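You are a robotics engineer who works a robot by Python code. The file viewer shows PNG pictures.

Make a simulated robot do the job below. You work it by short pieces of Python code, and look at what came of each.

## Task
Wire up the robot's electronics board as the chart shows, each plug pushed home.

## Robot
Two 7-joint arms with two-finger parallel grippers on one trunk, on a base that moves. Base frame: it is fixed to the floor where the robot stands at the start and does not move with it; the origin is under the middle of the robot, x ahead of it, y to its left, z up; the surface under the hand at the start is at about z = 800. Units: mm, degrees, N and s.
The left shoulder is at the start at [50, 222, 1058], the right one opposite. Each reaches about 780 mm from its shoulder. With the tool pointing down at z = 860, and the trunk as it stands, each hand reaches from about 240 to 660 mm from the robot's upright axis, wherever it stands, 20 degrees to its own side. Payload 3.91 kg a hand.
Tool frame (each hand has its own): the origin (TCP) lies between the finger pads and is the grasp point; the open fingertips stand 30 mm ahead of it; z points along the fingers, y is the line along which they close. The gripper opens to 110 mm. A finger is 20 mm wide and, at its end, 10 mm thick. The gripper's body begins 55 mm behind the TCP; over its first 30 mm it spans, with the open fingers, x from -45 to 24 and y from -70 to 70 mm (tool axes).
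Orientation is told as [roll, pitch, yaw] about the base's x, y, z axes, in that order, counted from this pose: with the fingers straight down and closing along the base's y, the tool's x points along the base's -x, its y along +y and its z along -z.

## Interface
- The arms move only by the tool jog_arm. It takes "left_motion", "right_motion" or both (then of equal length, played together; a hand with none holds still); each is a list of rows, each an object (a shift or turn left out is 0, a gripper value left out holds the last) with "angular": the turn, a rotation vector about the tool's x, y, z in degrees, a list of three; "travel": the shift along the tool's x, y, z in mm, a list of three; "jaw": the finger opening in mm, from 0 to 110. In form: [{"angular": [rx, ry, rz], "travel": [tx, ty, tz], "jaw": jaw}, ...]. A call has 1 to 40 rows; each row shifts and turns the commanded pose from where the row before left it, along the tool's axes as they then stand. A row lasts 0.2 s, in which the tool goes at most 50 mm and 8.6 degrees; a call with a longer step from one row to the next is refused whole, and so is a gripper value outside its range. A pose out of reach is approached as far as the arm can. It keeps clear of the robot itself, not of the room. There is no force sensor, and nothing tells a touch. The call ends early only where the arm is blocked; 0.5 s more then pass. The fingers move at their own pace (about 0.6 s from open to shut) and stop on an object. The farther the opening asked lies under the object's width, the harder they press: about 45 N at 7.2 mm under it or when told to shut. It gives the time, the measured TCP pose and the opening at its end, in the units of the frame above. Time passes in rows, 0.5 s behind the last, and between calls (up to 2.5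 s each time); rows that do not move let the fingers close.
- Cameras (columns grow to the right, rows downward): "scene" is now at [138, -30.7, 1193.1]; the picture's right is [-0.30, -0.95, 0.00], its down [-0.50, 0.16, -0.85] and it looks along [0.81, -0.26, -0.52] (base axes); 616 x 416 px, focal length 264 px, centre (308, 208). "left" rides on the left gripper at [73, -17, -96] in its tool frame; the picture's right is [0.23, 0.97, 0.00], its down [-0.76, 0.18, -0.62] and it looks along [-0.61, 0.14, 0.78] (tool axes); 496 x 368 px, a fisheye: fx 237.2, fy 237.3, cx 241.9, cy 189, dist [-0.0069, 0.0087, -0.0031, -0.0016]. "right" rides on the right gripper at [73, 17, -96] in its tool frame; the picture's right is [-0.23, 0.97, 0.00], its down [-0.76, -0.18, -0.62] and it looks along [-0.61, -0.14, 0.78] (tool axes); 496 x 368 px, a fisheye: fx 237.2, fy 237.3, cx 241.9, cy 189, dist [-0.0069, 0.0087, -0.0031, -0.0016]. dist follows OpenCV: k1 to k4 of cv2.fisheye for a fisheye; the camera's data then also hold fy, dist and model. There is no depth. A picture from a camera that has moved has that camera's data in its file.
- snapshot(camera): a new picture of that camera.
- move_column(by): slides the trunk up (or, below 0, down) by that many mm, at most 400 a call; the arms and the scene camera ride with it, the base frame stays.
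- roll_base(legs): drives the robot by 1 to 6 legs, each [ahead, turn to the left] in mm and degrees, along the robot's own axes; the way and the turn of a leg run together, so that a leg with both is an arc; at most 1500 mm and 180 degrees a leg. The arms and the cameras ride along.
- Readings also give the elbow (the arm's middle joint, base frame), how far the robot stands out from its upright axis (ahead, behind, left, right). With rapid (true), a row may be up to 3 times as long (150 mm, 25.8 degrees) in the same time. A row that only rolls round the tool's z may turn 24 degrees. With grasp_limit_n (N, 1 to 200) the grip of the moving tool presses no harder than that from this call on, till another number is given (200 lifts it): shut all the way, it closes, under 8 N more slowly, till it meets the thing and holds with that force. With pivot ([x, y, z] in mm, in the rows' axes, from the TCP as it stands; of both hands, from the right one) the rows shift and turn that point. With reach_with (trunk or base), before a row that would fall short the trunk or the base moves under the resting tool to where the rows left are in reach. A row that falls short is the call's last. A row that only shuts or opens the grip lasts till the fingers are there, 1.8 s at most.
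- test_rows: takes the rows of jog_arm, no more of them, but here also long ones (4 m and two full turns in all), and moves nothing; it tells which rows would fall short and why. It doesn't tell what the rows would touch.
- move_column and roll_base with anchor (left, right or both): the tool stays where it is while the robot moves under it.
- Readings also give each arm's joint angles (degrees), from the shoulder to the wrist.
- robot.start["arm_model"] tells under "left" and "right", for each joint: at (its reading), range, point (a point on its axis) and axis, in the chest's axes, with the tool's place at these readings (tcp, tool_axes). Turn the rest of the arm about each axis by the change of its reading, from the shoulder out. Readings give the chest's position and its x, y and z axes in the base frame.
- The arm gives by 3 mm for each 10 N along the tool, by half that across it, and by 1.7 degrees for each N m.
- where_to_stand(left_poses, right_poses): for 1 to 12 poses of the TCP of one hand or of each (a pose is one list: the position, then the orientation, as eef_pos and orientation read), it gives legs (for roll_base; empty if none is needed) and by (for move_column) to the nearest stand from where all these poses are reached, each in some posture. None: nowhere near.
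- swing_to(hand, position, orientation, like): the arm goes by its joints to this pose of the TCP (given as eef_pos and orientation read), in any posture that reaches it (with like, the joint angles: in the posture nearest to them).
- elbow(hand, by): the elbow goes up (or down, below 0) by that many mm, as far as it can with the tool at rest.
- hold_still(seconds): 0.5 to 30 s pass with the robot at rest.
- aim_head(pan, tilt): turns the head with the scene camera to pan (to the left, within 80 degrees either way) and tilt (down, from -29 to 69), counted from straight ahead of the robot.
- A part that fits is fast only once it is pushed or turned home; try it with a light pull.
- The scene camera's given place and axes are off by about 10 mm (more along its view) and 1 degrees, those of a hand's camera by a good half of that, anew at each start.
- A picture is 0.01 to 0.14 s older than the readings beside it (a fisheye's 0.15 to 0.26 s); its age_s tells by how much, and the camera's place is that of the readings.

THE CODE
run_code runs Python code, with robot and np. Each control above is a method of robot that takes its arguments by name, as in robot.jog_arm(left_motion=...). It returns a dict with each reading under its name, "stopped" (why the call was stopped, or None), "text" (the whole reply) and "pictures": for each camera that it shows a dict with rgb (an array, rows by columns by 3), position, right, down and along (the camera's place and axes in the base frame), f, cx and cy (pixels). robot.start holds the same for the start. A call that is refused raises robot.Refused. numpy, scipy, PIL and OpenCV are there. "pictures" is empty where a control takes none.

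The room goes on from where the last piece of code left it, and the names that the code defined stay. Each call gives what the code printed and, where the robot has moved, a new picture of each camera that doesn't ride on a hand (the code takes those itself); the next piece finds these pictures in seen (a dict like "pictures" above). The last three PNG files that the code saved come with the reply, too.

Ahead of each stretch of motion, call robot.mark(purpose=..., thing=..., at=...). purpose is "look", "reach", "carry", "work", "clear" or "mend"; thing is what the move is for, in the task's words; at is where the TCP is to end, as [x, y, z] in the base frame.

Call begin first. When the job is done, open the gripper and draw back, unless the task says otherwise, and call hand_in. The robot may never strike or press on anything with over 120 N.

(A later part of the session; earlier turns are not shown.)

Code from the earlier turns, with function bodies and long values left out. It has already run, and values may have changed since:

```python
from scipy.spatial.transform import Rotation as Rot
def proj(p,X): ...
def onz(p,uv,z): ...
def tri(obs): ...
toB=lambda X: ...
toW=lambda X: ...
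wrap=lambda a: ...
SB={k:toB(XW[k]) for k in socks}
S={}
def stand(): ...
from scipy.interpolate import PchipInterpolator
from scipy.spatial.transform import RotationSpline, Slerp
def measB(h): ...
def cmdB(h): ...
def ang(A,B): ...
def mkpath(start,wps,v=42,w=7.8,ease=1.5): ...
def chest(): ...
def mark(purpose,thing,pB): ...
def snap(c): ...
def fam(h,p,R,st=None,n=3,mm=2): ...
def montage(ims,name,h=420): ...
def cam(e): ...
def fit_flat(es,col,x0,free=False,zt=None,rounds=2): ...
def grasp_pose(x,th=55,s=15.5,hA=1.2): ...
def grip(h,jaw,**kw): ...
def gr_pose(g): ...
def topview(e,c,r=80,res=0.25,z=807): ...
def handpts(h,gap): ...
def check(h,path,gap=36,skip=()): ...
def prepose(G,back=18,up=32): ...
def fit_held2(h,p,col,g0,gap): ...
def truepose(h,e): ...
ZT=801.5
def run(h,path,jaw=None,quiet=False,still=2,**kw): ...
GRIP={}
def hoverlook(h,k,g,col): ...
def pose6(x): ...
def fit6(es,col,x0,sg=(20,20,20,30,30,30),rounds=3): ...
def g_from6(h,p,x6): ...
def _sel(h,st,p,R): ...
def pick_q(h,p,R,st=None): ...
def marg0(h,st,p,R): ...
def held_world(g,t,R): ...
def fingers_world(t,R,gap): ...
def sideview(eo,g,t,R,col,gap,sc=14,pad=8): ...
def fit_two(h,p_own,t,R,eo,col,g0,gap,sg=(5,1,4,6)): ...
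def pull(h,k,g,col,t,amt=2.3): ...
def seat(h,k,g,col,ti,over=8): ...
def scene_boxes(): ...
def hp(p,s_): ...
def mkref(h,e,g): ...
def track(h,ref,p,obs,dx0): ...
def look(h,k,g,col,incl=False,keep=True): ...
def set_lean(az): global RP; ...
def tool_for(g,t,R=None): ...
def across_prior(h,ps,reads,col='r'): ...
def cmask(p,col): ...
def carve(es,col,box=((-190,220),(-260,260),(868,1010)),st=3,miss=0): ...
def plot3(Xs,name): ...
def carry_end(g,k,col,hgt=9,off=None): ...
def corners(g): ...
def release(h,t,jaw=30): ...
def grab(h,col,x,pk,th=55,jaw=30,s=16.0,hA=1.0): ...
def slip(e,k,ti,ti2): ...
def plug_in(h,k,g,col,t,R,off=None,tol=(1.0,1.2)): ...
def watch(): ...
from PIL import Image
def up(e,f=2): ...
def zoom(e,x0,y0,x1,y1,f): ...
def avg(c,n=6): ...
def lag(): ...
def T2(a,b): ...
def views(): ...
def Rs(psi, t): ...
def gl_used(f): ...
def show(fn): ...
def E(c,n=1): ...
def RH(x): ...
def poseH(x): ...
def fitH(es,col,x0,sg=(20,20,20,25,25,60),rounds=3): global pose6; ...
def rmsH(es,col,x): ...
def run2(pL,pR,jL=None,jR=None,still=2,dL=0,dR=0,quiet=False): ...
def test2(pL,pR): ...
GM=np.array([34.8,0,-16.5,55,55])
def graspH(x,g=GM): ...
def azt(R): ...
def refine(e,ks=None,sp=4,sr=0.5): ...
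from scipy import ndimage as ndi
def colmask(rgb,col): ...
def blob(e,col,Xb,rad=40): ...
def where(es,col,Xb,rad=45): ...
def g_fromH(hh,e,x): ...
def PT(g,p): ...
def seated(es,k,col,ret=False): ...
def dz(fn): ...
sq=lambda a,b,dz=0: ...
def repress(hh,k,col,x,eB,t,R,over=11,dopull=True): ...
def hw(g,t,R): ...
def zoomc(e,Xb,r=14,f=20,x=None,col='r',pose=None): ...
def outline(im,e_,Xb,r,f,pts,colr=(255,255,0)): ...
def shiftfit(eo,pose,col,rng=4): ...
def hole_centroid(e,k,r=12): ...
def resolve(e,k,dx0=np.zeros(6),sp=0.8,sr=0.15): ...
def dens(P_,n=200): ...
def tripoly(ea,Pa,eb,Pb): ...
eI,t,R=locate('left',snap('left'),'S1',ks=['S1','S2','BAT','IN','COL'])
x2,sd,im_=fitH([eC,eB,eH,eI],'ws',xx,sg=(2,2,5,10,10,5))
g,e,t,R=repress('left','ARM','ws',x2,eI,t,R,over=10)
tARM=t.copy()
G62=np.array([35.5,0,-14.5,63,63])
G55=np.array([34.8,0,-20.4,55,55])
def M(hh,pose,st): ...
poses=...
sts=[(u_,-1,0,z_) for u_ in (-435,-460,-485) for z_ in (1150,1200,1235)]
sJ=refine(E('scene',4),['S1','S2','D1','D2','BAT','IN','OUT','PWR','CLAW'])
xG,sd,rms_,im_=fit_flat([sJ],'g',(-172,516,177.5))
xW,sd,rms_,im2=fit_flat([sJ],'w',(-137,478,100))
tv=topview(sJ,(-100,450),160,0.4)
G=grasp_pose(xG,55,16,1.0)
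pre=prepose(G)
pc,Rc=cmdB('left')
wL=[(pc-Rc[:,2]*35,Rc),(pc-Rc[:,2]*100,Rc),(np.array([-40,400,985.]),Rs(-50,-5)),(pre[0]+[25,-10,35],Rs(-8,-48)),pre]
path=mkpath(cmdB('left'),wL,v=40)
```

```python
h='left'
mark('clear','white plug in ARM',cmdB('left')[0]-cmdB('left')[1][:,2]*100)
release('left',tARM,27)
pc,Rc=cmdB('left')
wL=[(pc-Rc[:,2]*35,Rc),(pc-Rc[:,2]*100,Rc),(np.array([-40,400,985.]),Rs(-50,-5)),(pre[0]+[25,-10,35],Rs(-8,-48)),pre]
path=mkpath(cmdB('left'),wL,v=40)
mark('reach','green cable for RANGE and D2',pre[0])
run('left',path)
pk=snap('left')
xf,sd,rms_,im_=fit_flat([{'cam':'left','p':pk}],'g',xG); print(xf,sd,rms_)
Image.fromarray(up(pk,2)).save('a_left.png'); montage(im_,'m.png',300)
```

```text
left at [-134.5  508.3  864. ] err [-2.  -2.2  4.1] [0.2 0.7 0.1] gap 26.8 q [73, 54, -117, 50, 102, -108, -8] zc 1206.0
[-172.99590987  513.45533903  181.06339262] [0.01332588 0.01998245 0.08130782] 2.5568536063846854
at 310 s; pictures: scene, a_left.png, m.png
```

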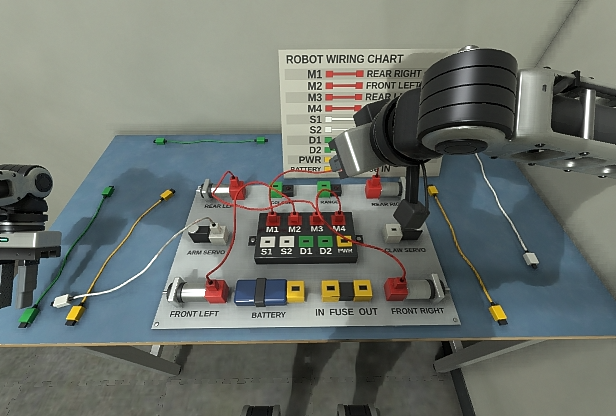

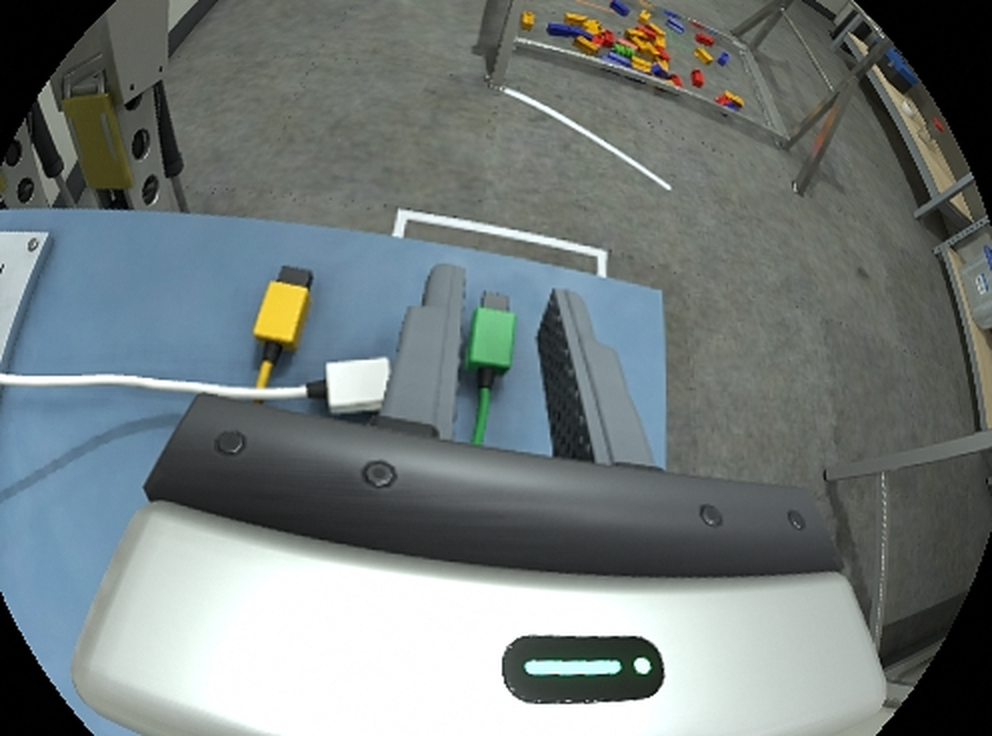

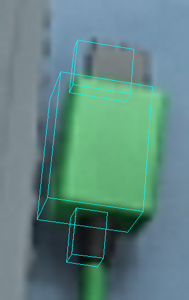

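```python
def flatfit(e_,col,x0):
    x0=np.array(x0,float); a=np.radians(x0[2]); dirn=np.array([np.cos(a),np.sin(a)])
    c=blob(e_,col,[*(x0[:2]-11.5*dirn),ZT+8],rad=25)
    if c is not None:
        X=toB(np.array(onz(cam(e_),c+0.5,ZT+9)).ravel()); x0[:2]=X[:2]+11.5*dirn
    for _ in range(2): x0,sd,r_,im=fit_flat([e_],col,x0)
    return x0,r_,im
xf,r_,im_=flatfit({'cam':'left','p':pk},'g',xG); print(xf,r_,ZT)
montage(im_,'m.png',300)
if r_<2.3 and abs(wrap(xf[2]-xG[2]))<5:
    mark('reach','green cable for RANGE and D2',grasp_pose(xf,55,16,1.0)[0])
    g=grab('left','g',xf,pk,55,27,16.0,1.0); print(g)
```

```text
[-173.04831216  516.18604686  180.20787451] 1.2964543980074854 801.5
every row is in reach [('finger', 'table', 2.0, 0), ('body', 'table', 22.1, 0), ('wrist', 'table', 52.4, 0)]
left at [-138.4  515.2  827.7] err [-1.2 -0.7  4.2] [ 0.3  0.4 -0.3] gap 26.8 q [66, 50, -115, 40, 103, -104, -13] zc 1206.0
before [ 34.88  -0.2  -20.19  54.85  54.85] yaw err -0.4
gap 15.8 None
held [ 35.61  -0.06 -21.05  54.85  54.85]
[ 35.60904265  -0.05634041 -21.04971285  54.85364894  54.85364894]
at 312 s; pictures: scene, m.png, a.png
```

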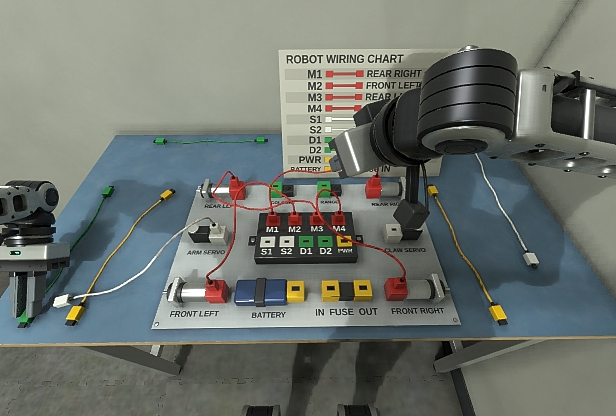

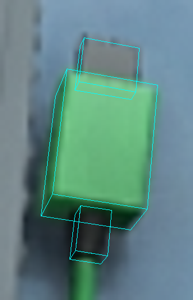

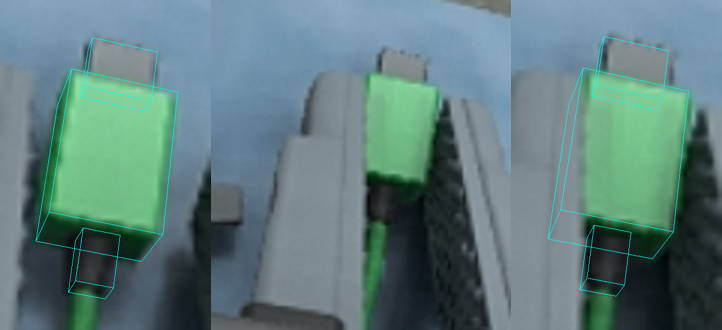

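```python
h='left'; gA=np.array(g)
pa,Ra=cmdB('left')
wps=[(pa+[3,0,30],Ra),(np.array([-85,512,965.]),Rs(-8,-28)),(np.array([20,505,1050.]),Rs(-30,5)),(np.array([95,470,1140.]),Rs(-65,25)),(np.array([100,330,1260.]),Rs(-92,35)),(np.array([85,105,1280.]),Rs(-100,35))]
path=mkpath((pa,Ra),wps,v=30,ease=3)
check('left',path,gap=16)
```

```text
33 rows; margin 8 | every row is in reach | [('finger', 'table', 4.6, 0), ('body', 'table', 25.5, 0), ('wrist', 'table', 56.5, 0), ('cam', 'table', 128.6, 0)]
at 312 s; pictures: scene
```

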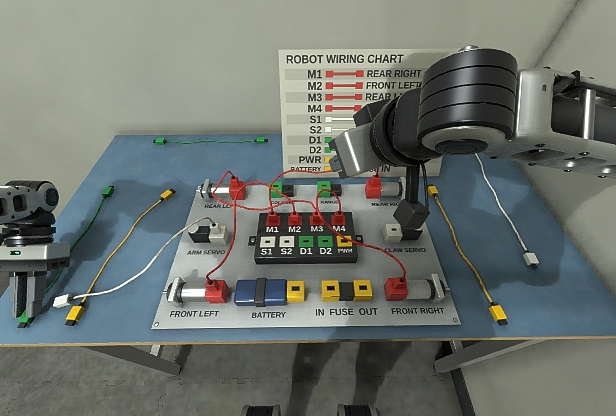

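```python
mark('carry','green cable for RANGE and D2',wps[-1][0])
run('left',path)
robot.hold_still(seconds=2.0)
s1=E('scene'); e1=E('right')
Image.fromarray(up(s1['p'],2)).save('a_scene.png'); Image.fromarray(up(e1['p'],2)).save('a_right.png')
```

```text
left at [  86.1  103.1 1282.6] err [ 1.1 -1.9  2.6] [ 0.   0.7 -0.2] gap 15.9 q [112, 24, -82, 52, 130, -100, -59] zc 1201.9
at 322 s; pictures: scene, a_scene.png, a_right.png
```

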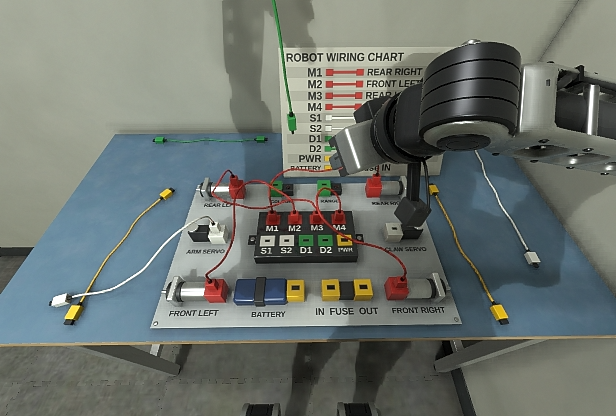

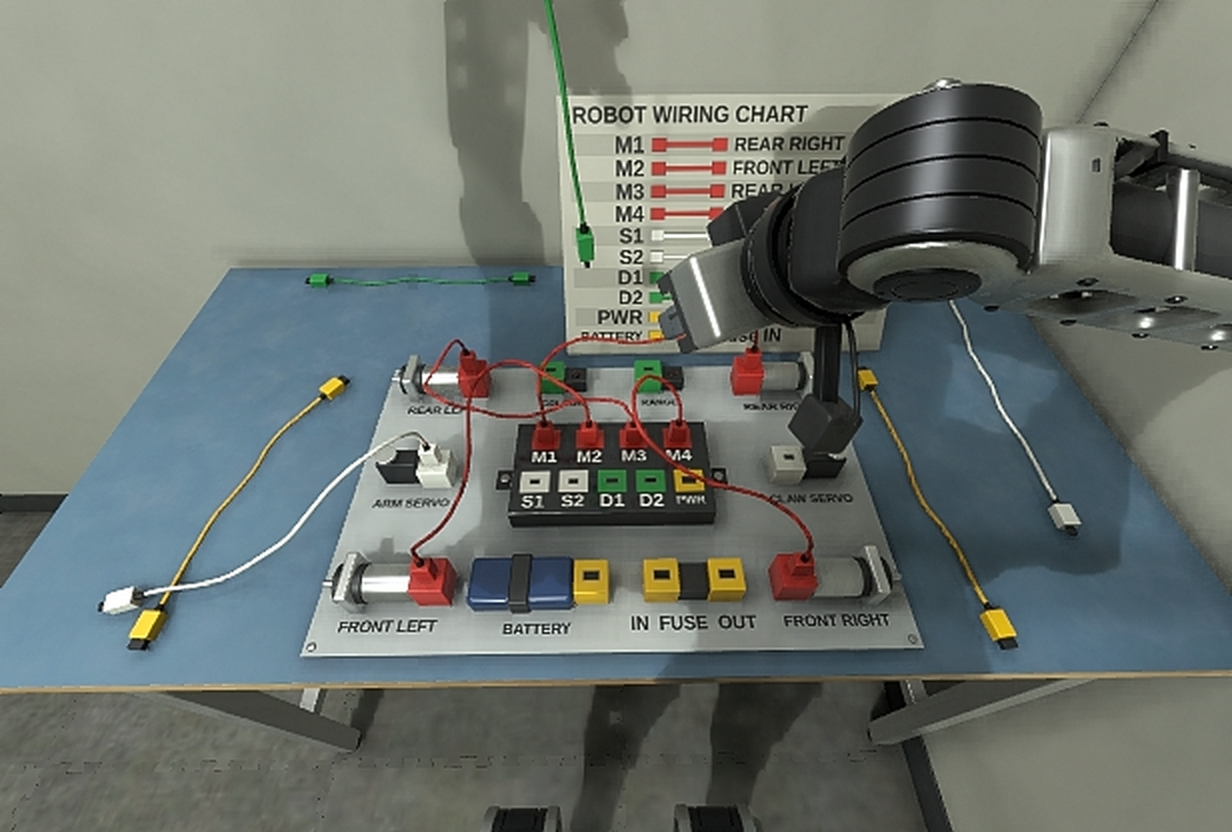

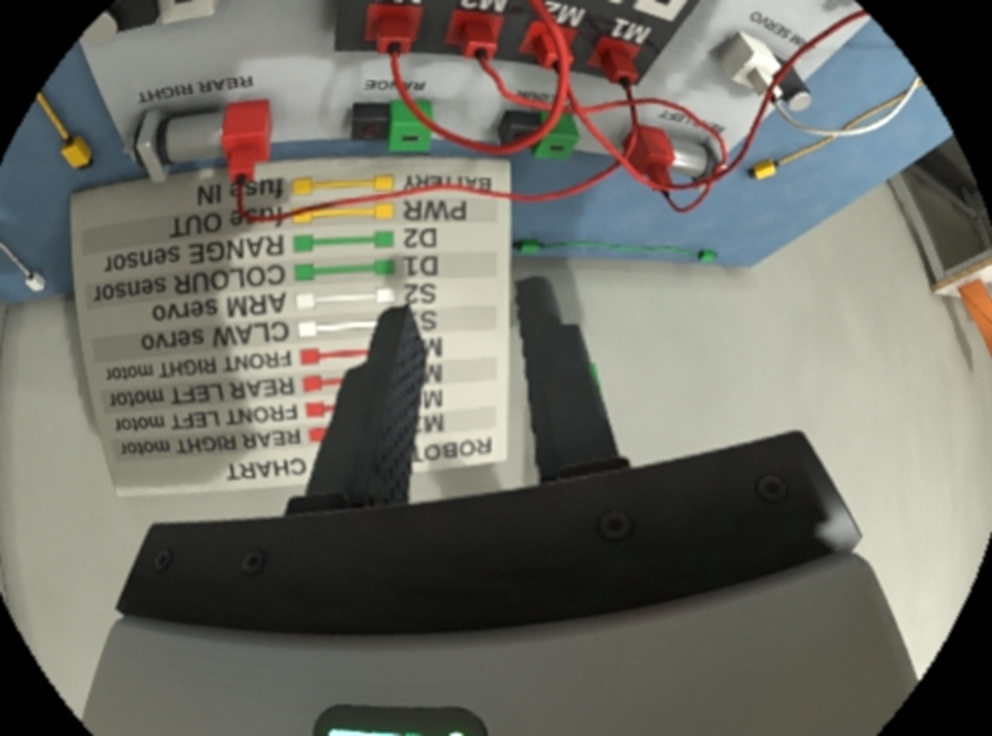

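```python
s1=refine(E('scene',4),['S1','S2','D1','D2','BAT','IN','OUT','CLAW']); e1=E('right')
X=tri([(cam(s1),(292.8,122.5)),(cam(e1),(293.5,188))]); X=toB(X[0] if isinstance(X,tuple) else X); print(X)
row=[zoomc(s1,X,12,16)]
for yaw in (60,80,100):
    x,sd,im_=fitH([s1],'g',[*(X+[0,0,-11]),0,0,yaw],sg=(2,5,5,8,8,30)); print(x.round(1),rmsH([s1],'g',x)); row.append(zoomc(s1,X,12,16,x,'g'))
Image.fromarray(np.hstack(row)).save('m.png')
for yaw in (60,70,80,90,100):
    x_=np.r_[X+[0,0,-11],0,0,yaw]; G=graspH(x_,G62); pre=(G[0]-75*G[1][:,2]+[0,0,-15],G[1])
    print(yaw,azt(G[1]),M('right',pre,chest()),M('right',G,chest()))
```

```text
refine ['S1', 'S2', 'D1', 'D2', 'BAT', 'IN', 'OUT', 'CLAW'] [-0.6  -0.19  0.53 -0.02  0.06 -0.02] rms px 0.03
[  83.91453471   22.31898875 1040.85729065]
[  83.8   27.1 1031.5   -1.7    2.2   90.7] [2.614061870077028]
[  82.3   27.  1032.5   -0.9    2.6   90.6] [2.866269854739002]
[132.5  29.9 995.9   2.7  17.7 167.2] [4.251491938238583]
60 (np.float64(60.0), np.float64(27.0)) 50 45
70 (np.float64(70.0), np.float64(27.0)) 49 45
80 (np.float64(80.0), np.float64(27.0)) 47 44
90 (np.float64(90.0), np.float64(27.0)) 42 42
100 (np.float64(100.0), np.float64(27.0)) 38 39
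at 323 s; pictures: m.png
```

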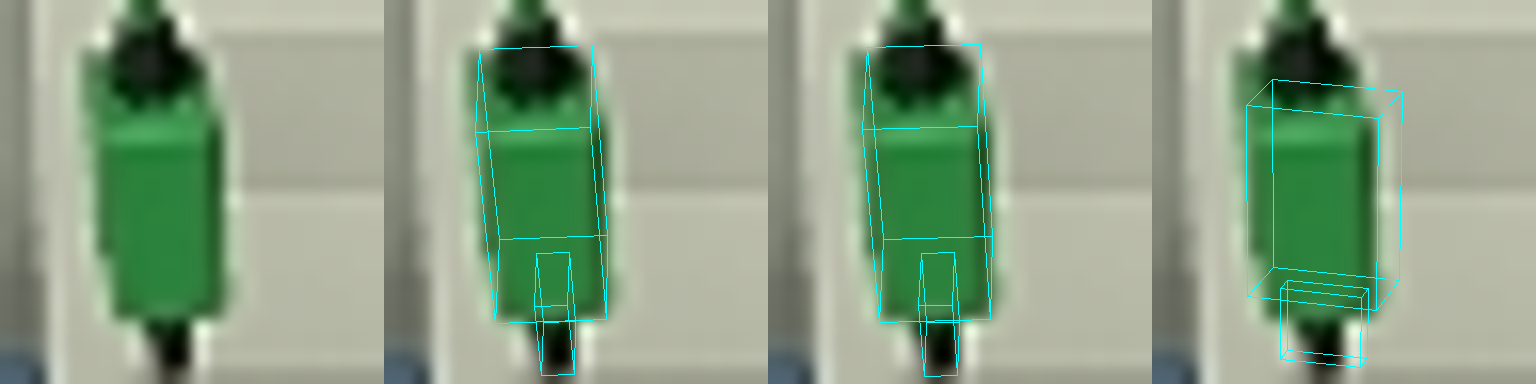

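```python
G60=np.array([35.5,0,-16.3,60,60])
xB=np.array([83.5,27,1031.5,-1,1,90.]); G=graspH(xB,G60)
a_=G[1][:,2].copy(); a_[2]=0; a_/=np.linalg.norm(a_)
pre=(G[0]-60*a_+[0,0,25],G[1])
path=mkpath(cmdB('right'),[pre],v=30); check('right',path)
mark('reach','free plug of the green cable for RANGE',pre[0])
run('right',path,jaw=38)
e2=E('right',2); s2_=E('scene',2); s2_['dx']=s1['dx']
X=where([s2_,e2],'g',xB[:3]+[0,0,11]); print(X)
x,sd,im_=fitH([s1,e2],'g',np.r_[X+[0,0,-11],xB[3:]]); print(x.round(1),rmsH([s1,e2],'g',x))
Image.fromarray(np.hstack([zoomc(s1,X,12,16,x,'g'),zoomc(e2,X,32,6),zoomc(e2,X,32,6,x,'g')])).save('m.png')
Image.fromarray(up(e2['p'],2)).save('a_right.png')
```

```text
11 rows; margin 13 | every row is in reach | [('finger', 'plugM4', 165.2, 0), ('finger', 'plugM3', 168.6, 0), ('finger', 'plugM2', 177.6, 0), ('finger', 'hub', 194.8, 0)]
right at [  87.5  -47.2 1091.1] err [ 1.5  1.5 -1.2] [0.1 0.4 0.4] gap 37.8 q [84, 25, -69, 76, 100, -85, -40] zc 1201.5
[  82.42594785   31.77622124 1041.29505421]
[  81.3   28.2 1032.8    0.4    0.4   99.7] [3.400088612803829, 1.0568387764210936]
at 325 s; pictures: scene, m.png, a_right.png
```

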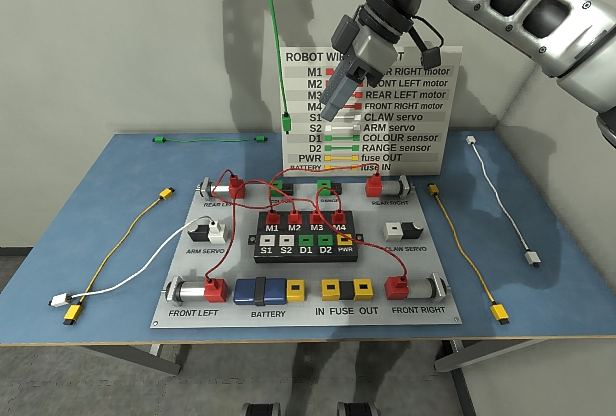

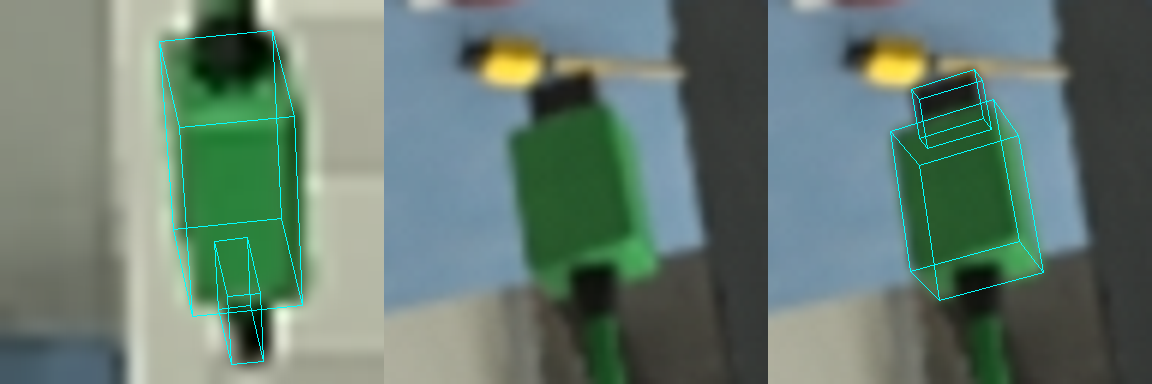

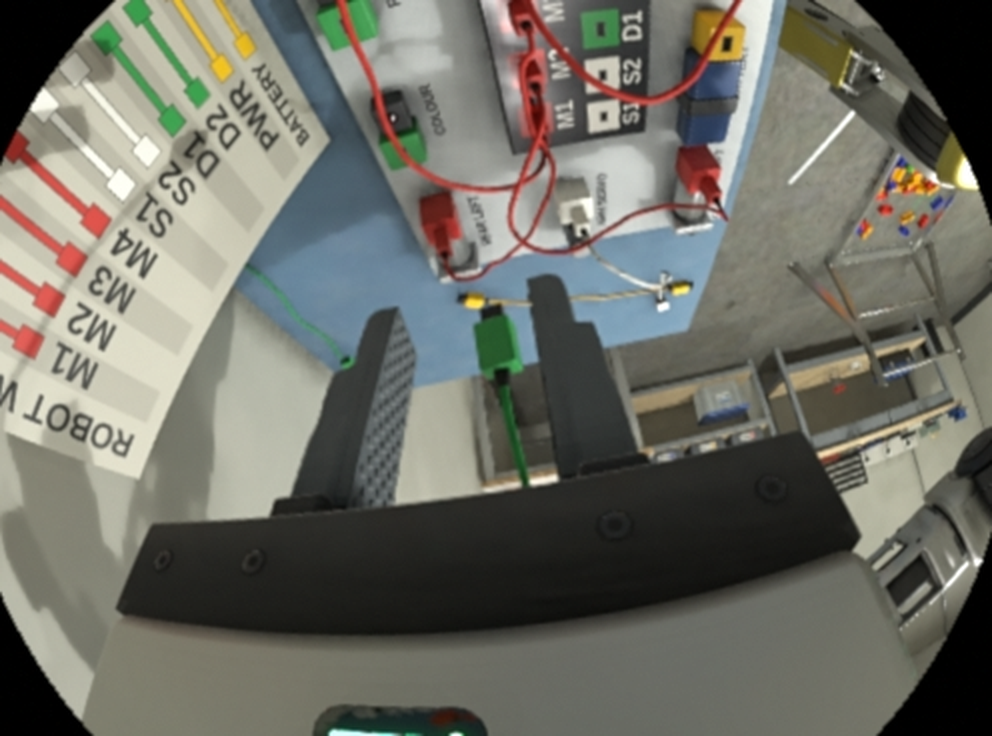

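```python
def settle(hh,col,Xb,dxs,n=8):
    last=None
    for i in range(n):
        s_=E('scene'); s_['dx']=dxs; e_=E(hh)
        X=where([s_,e_],col,Xb); print(X.round(1))
        if last is not None and np.linalg.norm(X-last)<0.35: return X
        last=X; robot.hold_still(seconds=0.5)
    return X
X=settle('right','g',X,s1['dx'])
e2=E('right',3); s2_=refine(E('scene',3),['S1','S2','D1','D2','BAT','IN','OUT','CLAW'])
x,sd,im_=fitH([s2_,e2],'g',np.r_[X+[0,0,-10],0,0,95]); print(x.round(1),rmsH([s2_,e2],'g',x))
Image.fromarray(np.hstack([zoomc(s2_,X,12,16),zoomc(s2_,X,12,16,x,'g'),zoomc(e2,X,32,6),zoomc(e2,X,32,6,x,'g')])).save('m.png')
```

```text
[  82.4   31.8 1041.3]
[  82.5   31.7 1041.3]
refine ['S1', 'S2', 'D1', 'D2', 'BAT', 'IN', 'OUT', 'CLAW'] [-0.85 -0.48  0.52 -0.06  0.09 -0.01] rms px 0.04
[  81.7   30.7 1031.5   -0.1    0.6   99. ] [3.564190407731542, 1.0613871968238953]
at 326 s; pictures: scene, m.png
```

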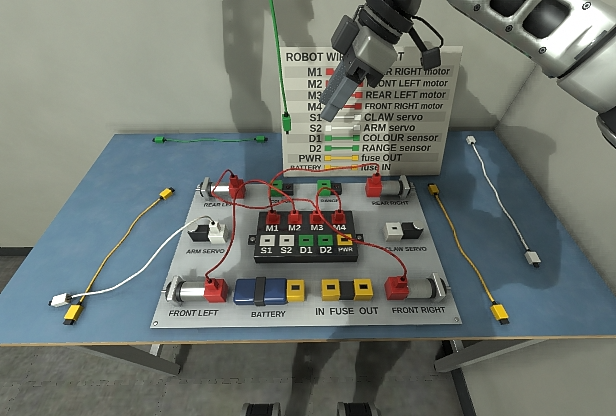

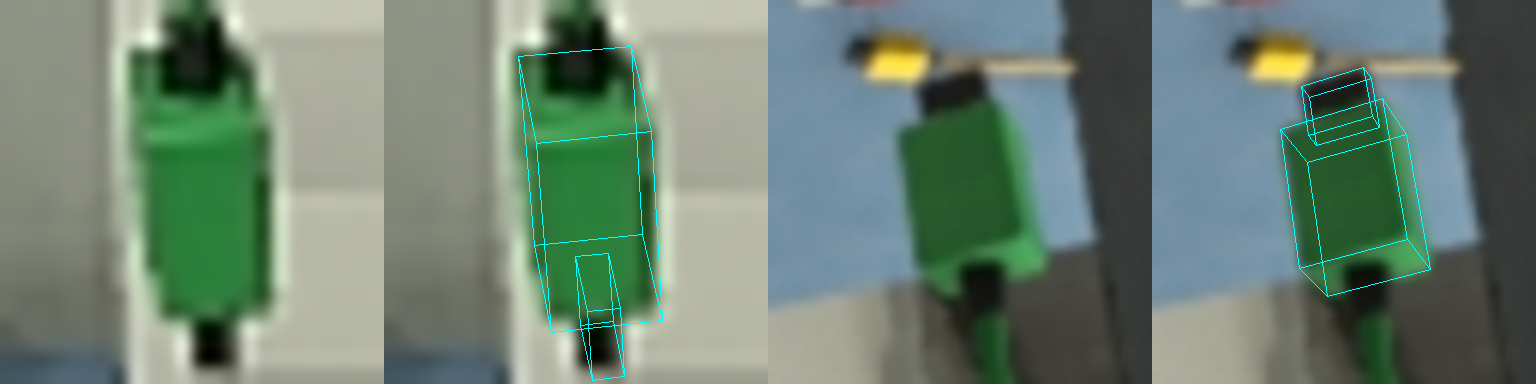

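```python
def airgrab(hh,col,x,ePre,sPre,gT,jaw=34,tag=''):
    G=graspH(x,gT); off=truepose(hh,ePre)[0]-cmdB(hh)[0]; Gc=G[0]-off
    a_=G[1][:,2].copy(); a_[2]=0; a_/=np.linalg.norm(a_)
    path=mkpath(cmdB(hh),[(Gc-28*a_+[0,0,8],G[1]),(Gc,G[1])],v=17,w=6); check(hh,path)
    mark('reach',tag,Gc); run(hh,path,jaw=jaw)
    e4=E(hh,2); s4=E('scene',2); s4['dx']=sPre['dx']
    x2,sd,_=fitH([sPre,ePre,e4],col,x); x3,sd,_=fitH([ePre,e4],col,x)
    g2,mis=g_fromH(hh,e4,x2); g3,mis3=g_fromH(hh,e4,x3)
    print('x',x2.round(1),rmsH([sPre,ePre,e4],col,x2)); print('g',g2.round(2),mis.round(1),'| own stereo',g3.round(2))
    X=np.array(x2[:3])+[0,0,10]
    ims=[zoomc(e4,X,45,5,x2,col)]
    if abs(g2[1])>3 or abs(g2[0]-gT[0])>2.5 or abs(g2[2]-gT[2])>3 or np.abs(mis).max()>12:
        Image.fromarray(np.hstack(ims)).save('m.png'); print('NOT CLOSING'); return None,e4,x2
    grip(hh,0); robot.hold_still(seconds=0.5)
    e5=E(hh,2); g2[1]=0.3
    gN,im_=fit_held2(hh,e5['p'],col,g2,S[hh+'_finger_gap']); gN=np.array(gN); print('held',gN.round(2))
    ims.append(zoomc(e5,X,45,5,pose=held_world(gN,*truepose(hh,e5)),col=col))
    Image.fromarray(np.hstack(ims)).save('m.png')
    GRIP[hh]={'g':gN,'col':col}
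    return gN,e5,x2
h='right'
gB,e5,x2=airgrab('right','g',x,e2,s2_,G60,tag='free plug of the green cable for RANGE')
if gB is not None:
    s5=E('scene',4); s5['dx']=s2_['dx']; t,R=truepose('right',e5)
    g2,sd=fit_two('right',e5['p'],t,R,s5,'g',gB,S['right_finger_gap']); print(np.round(g2,2),np.round(sd,2))
    X=x2[:3]+[0,0,10]
    Image.fromarray(np.hstack([zoomc(s5,X,16,12),zoomc(s5,X,16,12,pose=held_world(gB,t,R),col='g'),zoomc(s5,X,16,12,pose=held_world(g2,t,R),col='g')])).save('m2.png')
```

```text
6 rows; margin 40 | every row is in reach | [('finger', 'plugM2', 173.0, 5), ('finger', 'plugM3', 175.7, 5), ('finger', 'plugM1', 179.8, 5), ('body', 'chart', 184.8, 3)]
right at [  86.2   15.3 1067.2] err [-0.2  2.  -2.3] [-0.1  0.4  0.1] gap 33.6 q [83, 14, -71, 67, 100, -83, -48] zc 1201.8
x [  82.6   31.2 1031.8    0.1    0.6   99.9] [3.3648406657591217, 1.7989218466265493, 1.2148329206380744]
g [ 35.59  -0.61 -16.76  60.23  60.23] [-0.8 -0.   0.3] | own stereo [ 37.8   -1.88 -25.87  55.66  55.66]
gap 15.5 None
held [ 35.29   0.09 -16.76  60.23  60.23]
[ 35.46  -0.03 -17.25  60.46  60.23] [0.1  0.13 0.05 0.21]
at 329 s; pictures: scene, m.png, m2.png
```

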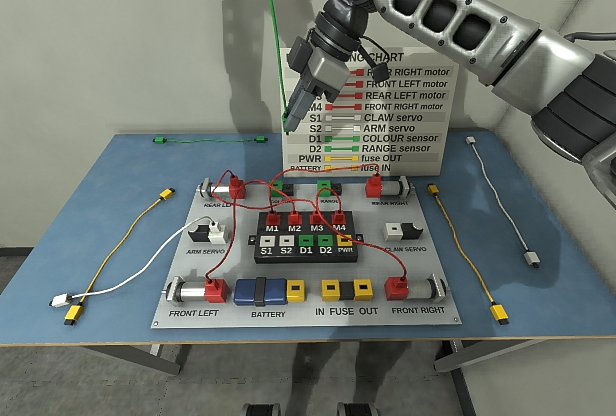

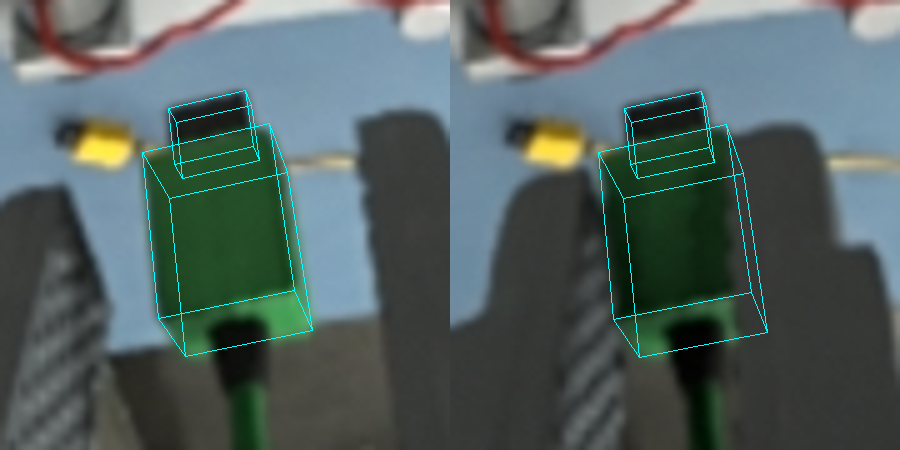

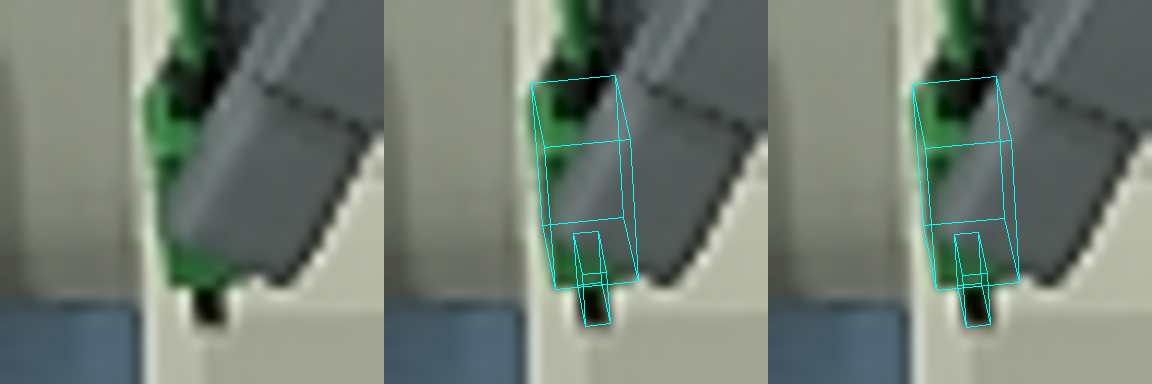

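```python
gB=np.array([35.38,0.05,-17.0,60.3,60.23]); GRIP['right']['g']=gB
eLt=E('left'); Image.fromarray(up(eLt['p'],2)).save('a_left.png')
def arches(views,name='m.png',col='r',miss=0,box=((-150,170),(-200,240),(872,1010))):
    Xs=carve(views,col,box=box,st=2,miss=miss); Xs=Xs[0] if isinstance(Xs,tuple) else Xs
    plot3(Xs,name); return Xs
Xs=arches([s2_,e1,e2,eLt],'m.png'); print(len(Xs))
```

```text
Traceback (most recent call last):
  File "code189", line 7, in <module>
    Xs=arches([s2_,e1,e2,eLt],'m.png'); print(len(Xs))
  File "code189", line 6, in arches
    plot3(Xs,name); return Xs
    ~~~~~^^^^^^^^^
  File "code86", line 18, in plot3
    for u,v,z in X:
        ^^^^^
TypeError: cannot unpack non-iterable numpy.float64 object
at 329 s; pictures: a_left.png
```

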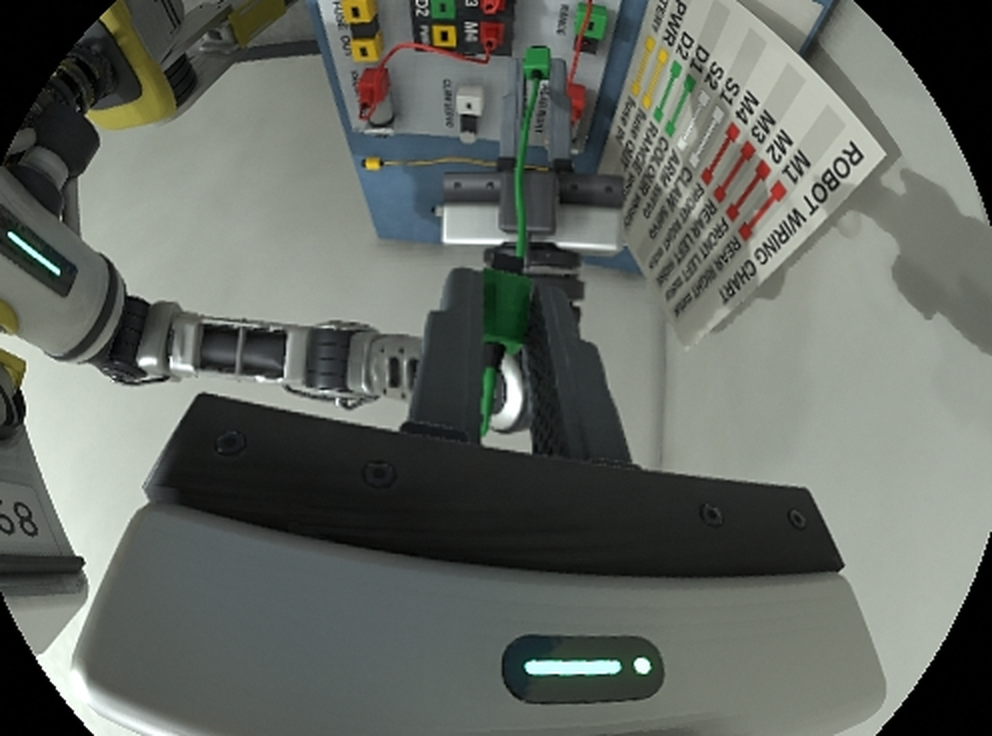

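```python
def carve2(views,col,box=((-150,170),(-200,240),(866,1010)),st=2,nmin=3,miss=0):
    Xg=np.stack(np.meshgrid(*[np.arange(a,b,st) for a,b in box],indexing='ij'),-1).reshape(-1,3).astype(float)
    Wg=toW(Xg); hit=np.zeros(len(Xg),int); mis=np.zeros(len(Xg),int)
    for e_ in views:
        cm=cam(e_); m=ndi.binary_dilation(colmask(e_['p']['rgb'],col)); uv=np.array(proj(cm,Wg)); H,W_=m.shape
        ins=(uv[:,0]>=1)&(uv[:,0]<W_-1)&(uv[:,1]>=1)&(uv[:,1]<H-1)&((Wg-cm['position'])@cm['along']>20)
        if e_['cam']!='scene':
            ins&=(np.hypot(uv[:,0]-242,uv[:,1]-189)<255)&(uv[:,1]<(200 if True else 0)+0*uv[:,0])&~((np.abs(uv[:,0]-245)<75)&(uv[:,1]>130))
        v=np.zeros(len(Xg),bool); v[ins]=m[uv[ins,1].astype(int),uv[ins,0].astype(int)]
        hit+=v; mis+=ins&~v
    return Xg[(hit>=nmin)&(mis<=miss)]
Xs=carve2([s2_,e1,e2,eLt,e5],'r',nmin=3,miss=0); print(len(Xs)); plot3([Xs],'m.png')
```

```text
9553
at 329 s; pictures: m.png
```

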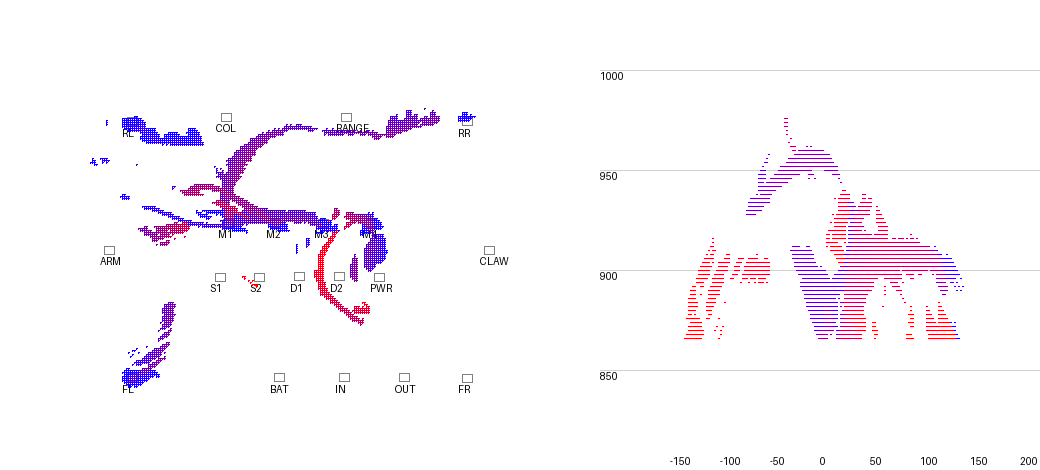

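```python
show(handpts)
hp_=handpts('right',16); print(type(hp_), {k_:np.array(v_).shape for k_,v_ in hp_.items()} if isinstance(hp_,dict) else None)
print({k_:(np.array(v_).min(0),np.array(v_).max(0)) for k_,v_ in hp_.items()})
from scipy.spatial import cKDTree
def cloud(hh,pose,gap=16): return np.vstack([np.array(v_) for v_ in handpts(hh,gap).values()])@pose[1].T+pose[0]
def stifftop(g,pose): 
    tg,Rg=gr_pose(g); return pose[0]+pose[1]@(tg-56*Rg[:,0])
def sync(wL,wR,n):
    out=[]
    for hh,w_ in (('left',wL),('right',wR)):
        P_=[cmdB(hh)]+list(w_); s=np.arange(len(P_))
        pi=PchipInterpolator(s,np.array([p_[0] for p_ in P_])); sl=Slerp(s,Rot.from_matrix(np.array([p_[1] for p_ in P_])))
        ts=np.concatenate([i+np.arange(1,m+1)/m for i,m in enumerate(n)])
        out.append([(pi(t_),sl(min(t_,s[-1])).as_matrix()) for t_ in ts])
    return out
def audit(pL,pR,gL_,gR_):
    dd=[cKDTree(cloud('left',a)).query(cloud('right',b))[0].min() for a,b in zip(pL,pR)]
    cl=[np.linalg.norm(stifftop(gL_,a)-stifftop(gR_,b)) for a,b in zip(pL,pR)]
    print('hands apart',np.round(dd).astype(int).tolist()); print('cable span',np.round(cl).astype(int).tolist())
    for hh,P_ in (('left',pL),('right',pR)):
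        Q=[cmdB(hh)]+P_; print(hh,'max step',round(max(np.linalg.norm(a[0]-b[0]) for a,b in zip(Q,Q[1:])),1),round(max(ang(a[1],b[1]) for a,b in zip(Q,Q[1:])),1))
def PL(g,p,lean):
    set_lean(lean); r=tool_for(g,np.array(p,float)); set_lean(0); return r
set_lean(0); sk=np.array(SB['RANGE'],float)
offc=np.array([-0.5,0,-1.0])
wR=[PL(gB,(90,18,1010),65),PL(gB,(97,8,965),15),PL(gB,(100,3,900),0),PL(gB,(104,-10,866),0),PL(gB,(122,-38,858),0),PL(gB,sk+[0,0,8.8+9],0)]
wR=[(p_-offc,R_) for p_,R_ in wR]
wL=[PL(gA,(105,95,1205),-97),PL(gA,(140,110,1130),-92),PL(gA,(160,115,1040),-90),PL(gA,(165,105,995),-90),PL(gA,(165,85,985),-90),PL(gA,(165,78,982),-90)]
pL,pR=sync(wL,wR,[6,7,4,3,2,2])
audit(pL,pR,gA,gB); check('right',pR,gap=16,skip=('RANGE',)); check('left',pL,gap=16); print(test2(pL,pR))
```

```text
handpts ('h', 'gap') ('np', 'vstack', 'grid', 'linspace', 'pi', 'array', 'range', 'cos', 'sin', 'float') [None, 'right', 1, -1, -10, 2, 0, 10, 30, 4, -55, 16, 5, 'finger', (1, -1, 1), (-45, -64, -85), (24, 64, -55), (-48, -66, -112), (28, 66, -85), 'body', 58, 17, 22, -125, 92, -88, 'cam', 24, False, ('endpoint',), -235, -110, 15, 50, 'wrist']
<class 'dict'> {'finger': (600, 3), 'body': (1072, 3), 'cam': (150, 3), 'wrist': (216, 3)}
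{'finger': (array([-10., -24., -55.]), array([10., 24., 30.])), 'body': (array([ -48.,  -66., -112.]), array([ 28.,  66., -55.])), 'cam': (array([  58.,   -5., -125.]), array([ 92.,  39., -88.])), 'wrist': (array([ -50.,  -50., -235.]), array([  50.,   50., -115.]))}
hands apart [104, 108, 111, 113, 112, 111, 109, 106, 103, 99, 95, 90, 84, 83, 81, 79, 76, 76, 76, 76, 72, 68, 65, 63]
cable span [216, 215, 214, 213, 211, 209, 207, 206, 204, 202, 200, 199, 198, 195, 192, 190, 188, 185, 183, 182, 182, 181, 181, 181]
left max step 25.6 0.7
right max step 18.0 7.1
24 rows; margin 36 | every row is in reach | [('finger', 'RANGEm', 22.8, 23), ('finger', 'COLm', 49.0, 19), ('finger', 'hub', 51.0, 19), ('finger', 'board', 53.8, 23)]
24 rows; margin 21 | every row is in reach | [('finger', 'chart', 118.8, 23), ('body', 'chart', 119.4, 23), ('finger', 'plugRL', 130.4, 20), ('finger', 'COLm', 151.3, 23)]
every row is in reach
at 329 s; pictures: scene
```

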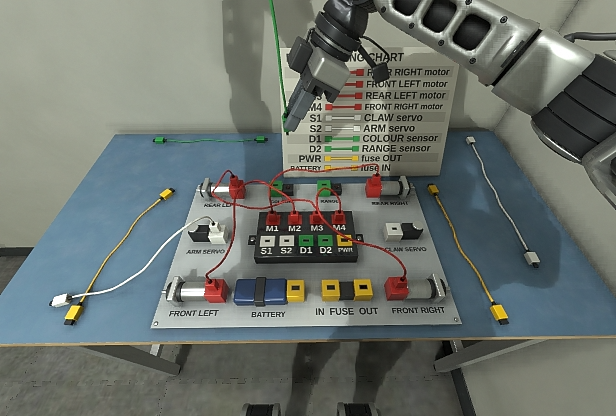

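```python
h='right'; set_lean(0)
mark('carry','green plug for RANGE',wR[-1][0])
run2(pL,pR)
e,t,R,ti=hoverlook('right','RANGE',gB,'g')
eo=E('left',2)
Image.fromarray(up(eo['p'],2)).save('a_left.png'); Image.fromarray(up(e['p'],2)).save('a_right.png')
print(hole_centroid(e,'RANGE'),e['obs'].get('RANGE'),t-measB('right')[0])
```

```text
left at [ 164.7   95.6 1017.5] err [-0.4 -3.5 -0.1] [ 0.   0.4 -0. ] gap 15.9 q [86, 22, -88, 48, 120, -74, -69]
right at [117.1 -44.1 887.6] err [ 0.9  2.2 -2.2] [-0.3  0.2  0.4] gap 15.5 q [70, 17, -91, 81, 44, -70, 72]
 tip [0.63 0.03 8.44] rot [-0.3  0.4  0.3] n 2 trk -1 lag [ 0.4  0.2 -1.4]
  seen ['RANGE', 'COL']
(array([230.64885208, 126.48681691]), array([230.82667333, 127.05611291])) [230.83066332 127.08497559] [-0.47674155 -2.00579775  0.7913022 ]
at 334 s; pictures: scene, a.png, a_left.png, a_right.png
```

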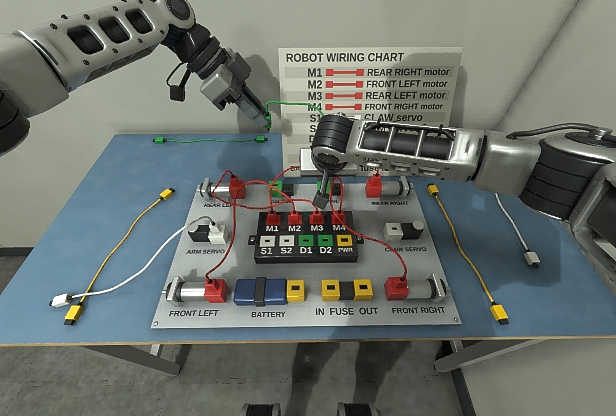

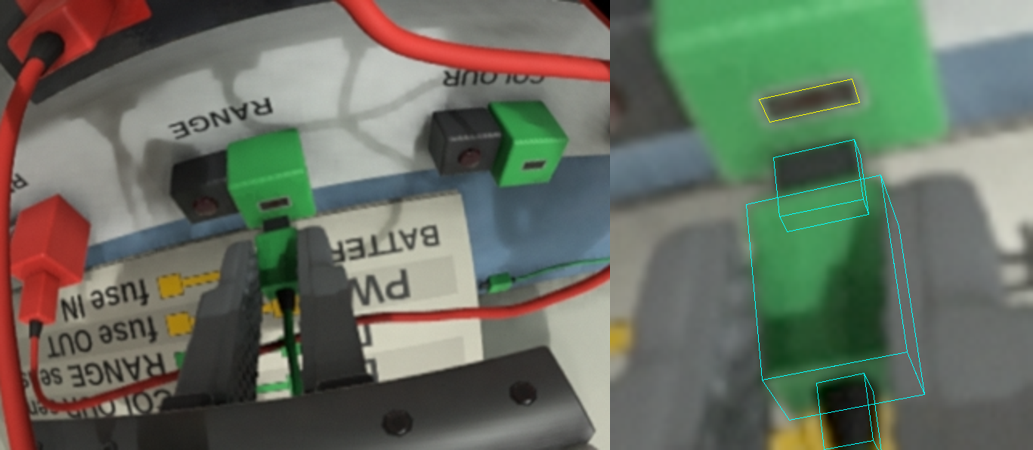

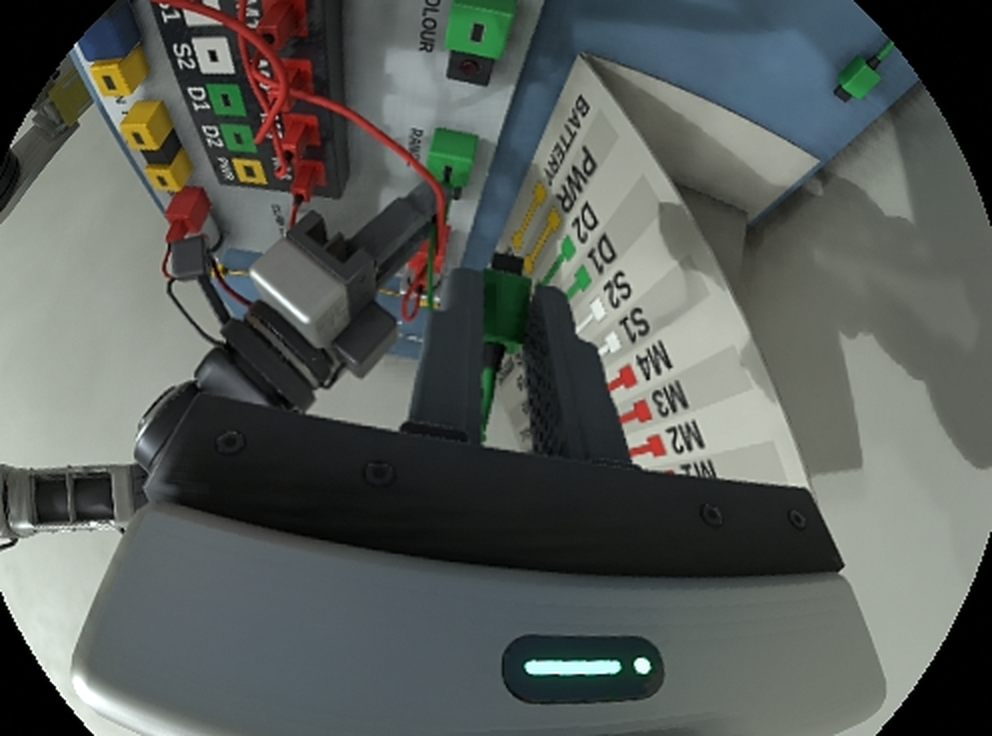

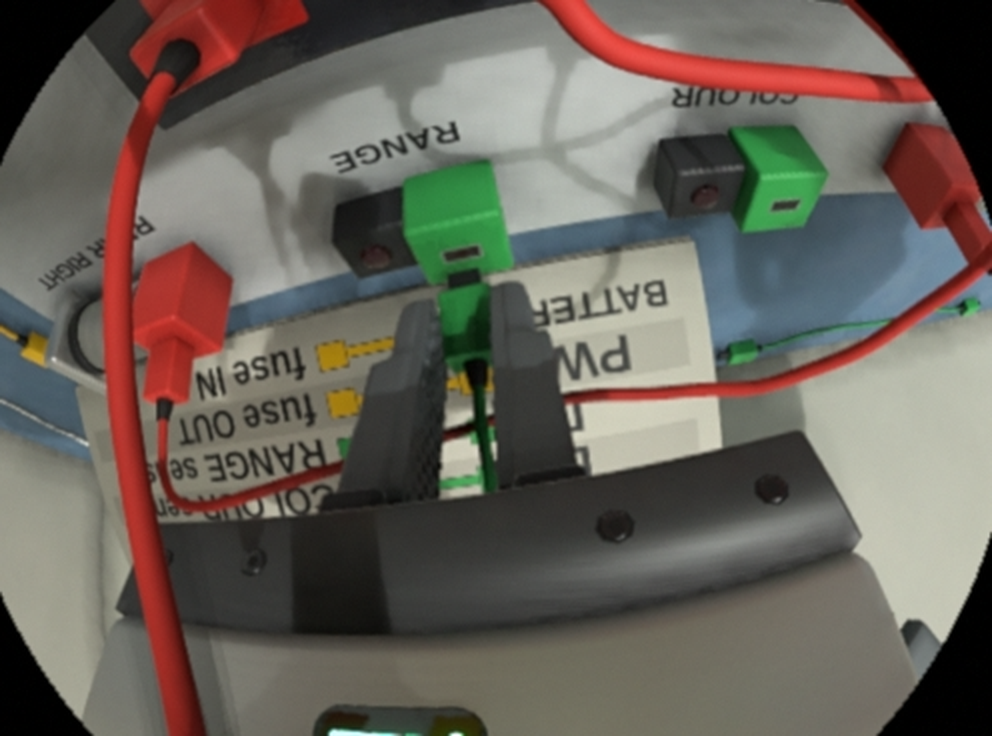

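```python
refine(eo,['COL','RANGE','S2','D1','D2','PWR','BAT','IN'],sp=1.5,sr=0.3)
d_=shiftfit(eo,held_world(gB,t,R),'g'); print(d_)
Xc=sk+[0,0,15]
Image.fromarray(np.hstack([zoomc(eo,Xc,20,10),outline(zoomc(eo,Xc,20,10,pose=held_world(gB,t,R),col='g'),eo,Xc,20,10,[sk+[2*i_,5.3*j_,0] for i_,j_ in((1,1),(1,-1),(-1,-1),(-1,1))])])).save('m.png')
```

```text
refine ['COL', 'S2', 'D1', 'D2', 'PWR', 'BAT', 'IN'] [ 0.54  0.57 -0.58 -0.16 -0.06 -0.17] rms px 0.05
[0.5 0.5 0. ]
at 334 s; pictures: m.png
```

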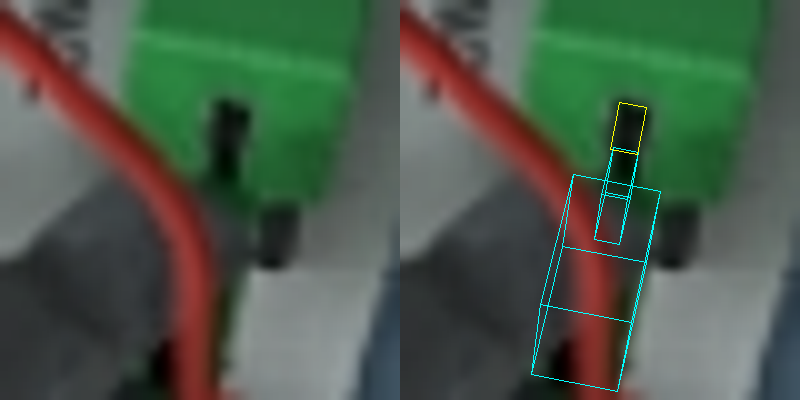

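```python
h='right'
ok,e,t,R=plug_in('right','RANGE',gB,'g',t,R,off=(-0.2,0.1))
print(ok)
```

```text
tip [-0.87  0.46  2.67] rot [ 0.2 -0.1 -0.1] n 1 trk 0.62 lag [-0.3  0.4 -1.1]
 tip [-0.26  0.03 -2.01] rot [ 0.2 -0.3 -0.2] n 1 trk 0.62 lag [-0.4  0.3  1.3]
 tip [-0.19  0.14 -8.63] rot [ 0.3 -0.7 -0.1] n 1 trk 0.58 lag [-0.6  0.3  7. ]
 tip [-0.21  0.11 -8.62] rot [ 0.2  0.2 -0.1] n 1 trk 0.59 lag [ 0.1  0.3 -3.1]
 slip 0.0
OK
True
at 339 s; pictures: scene, a.png
```

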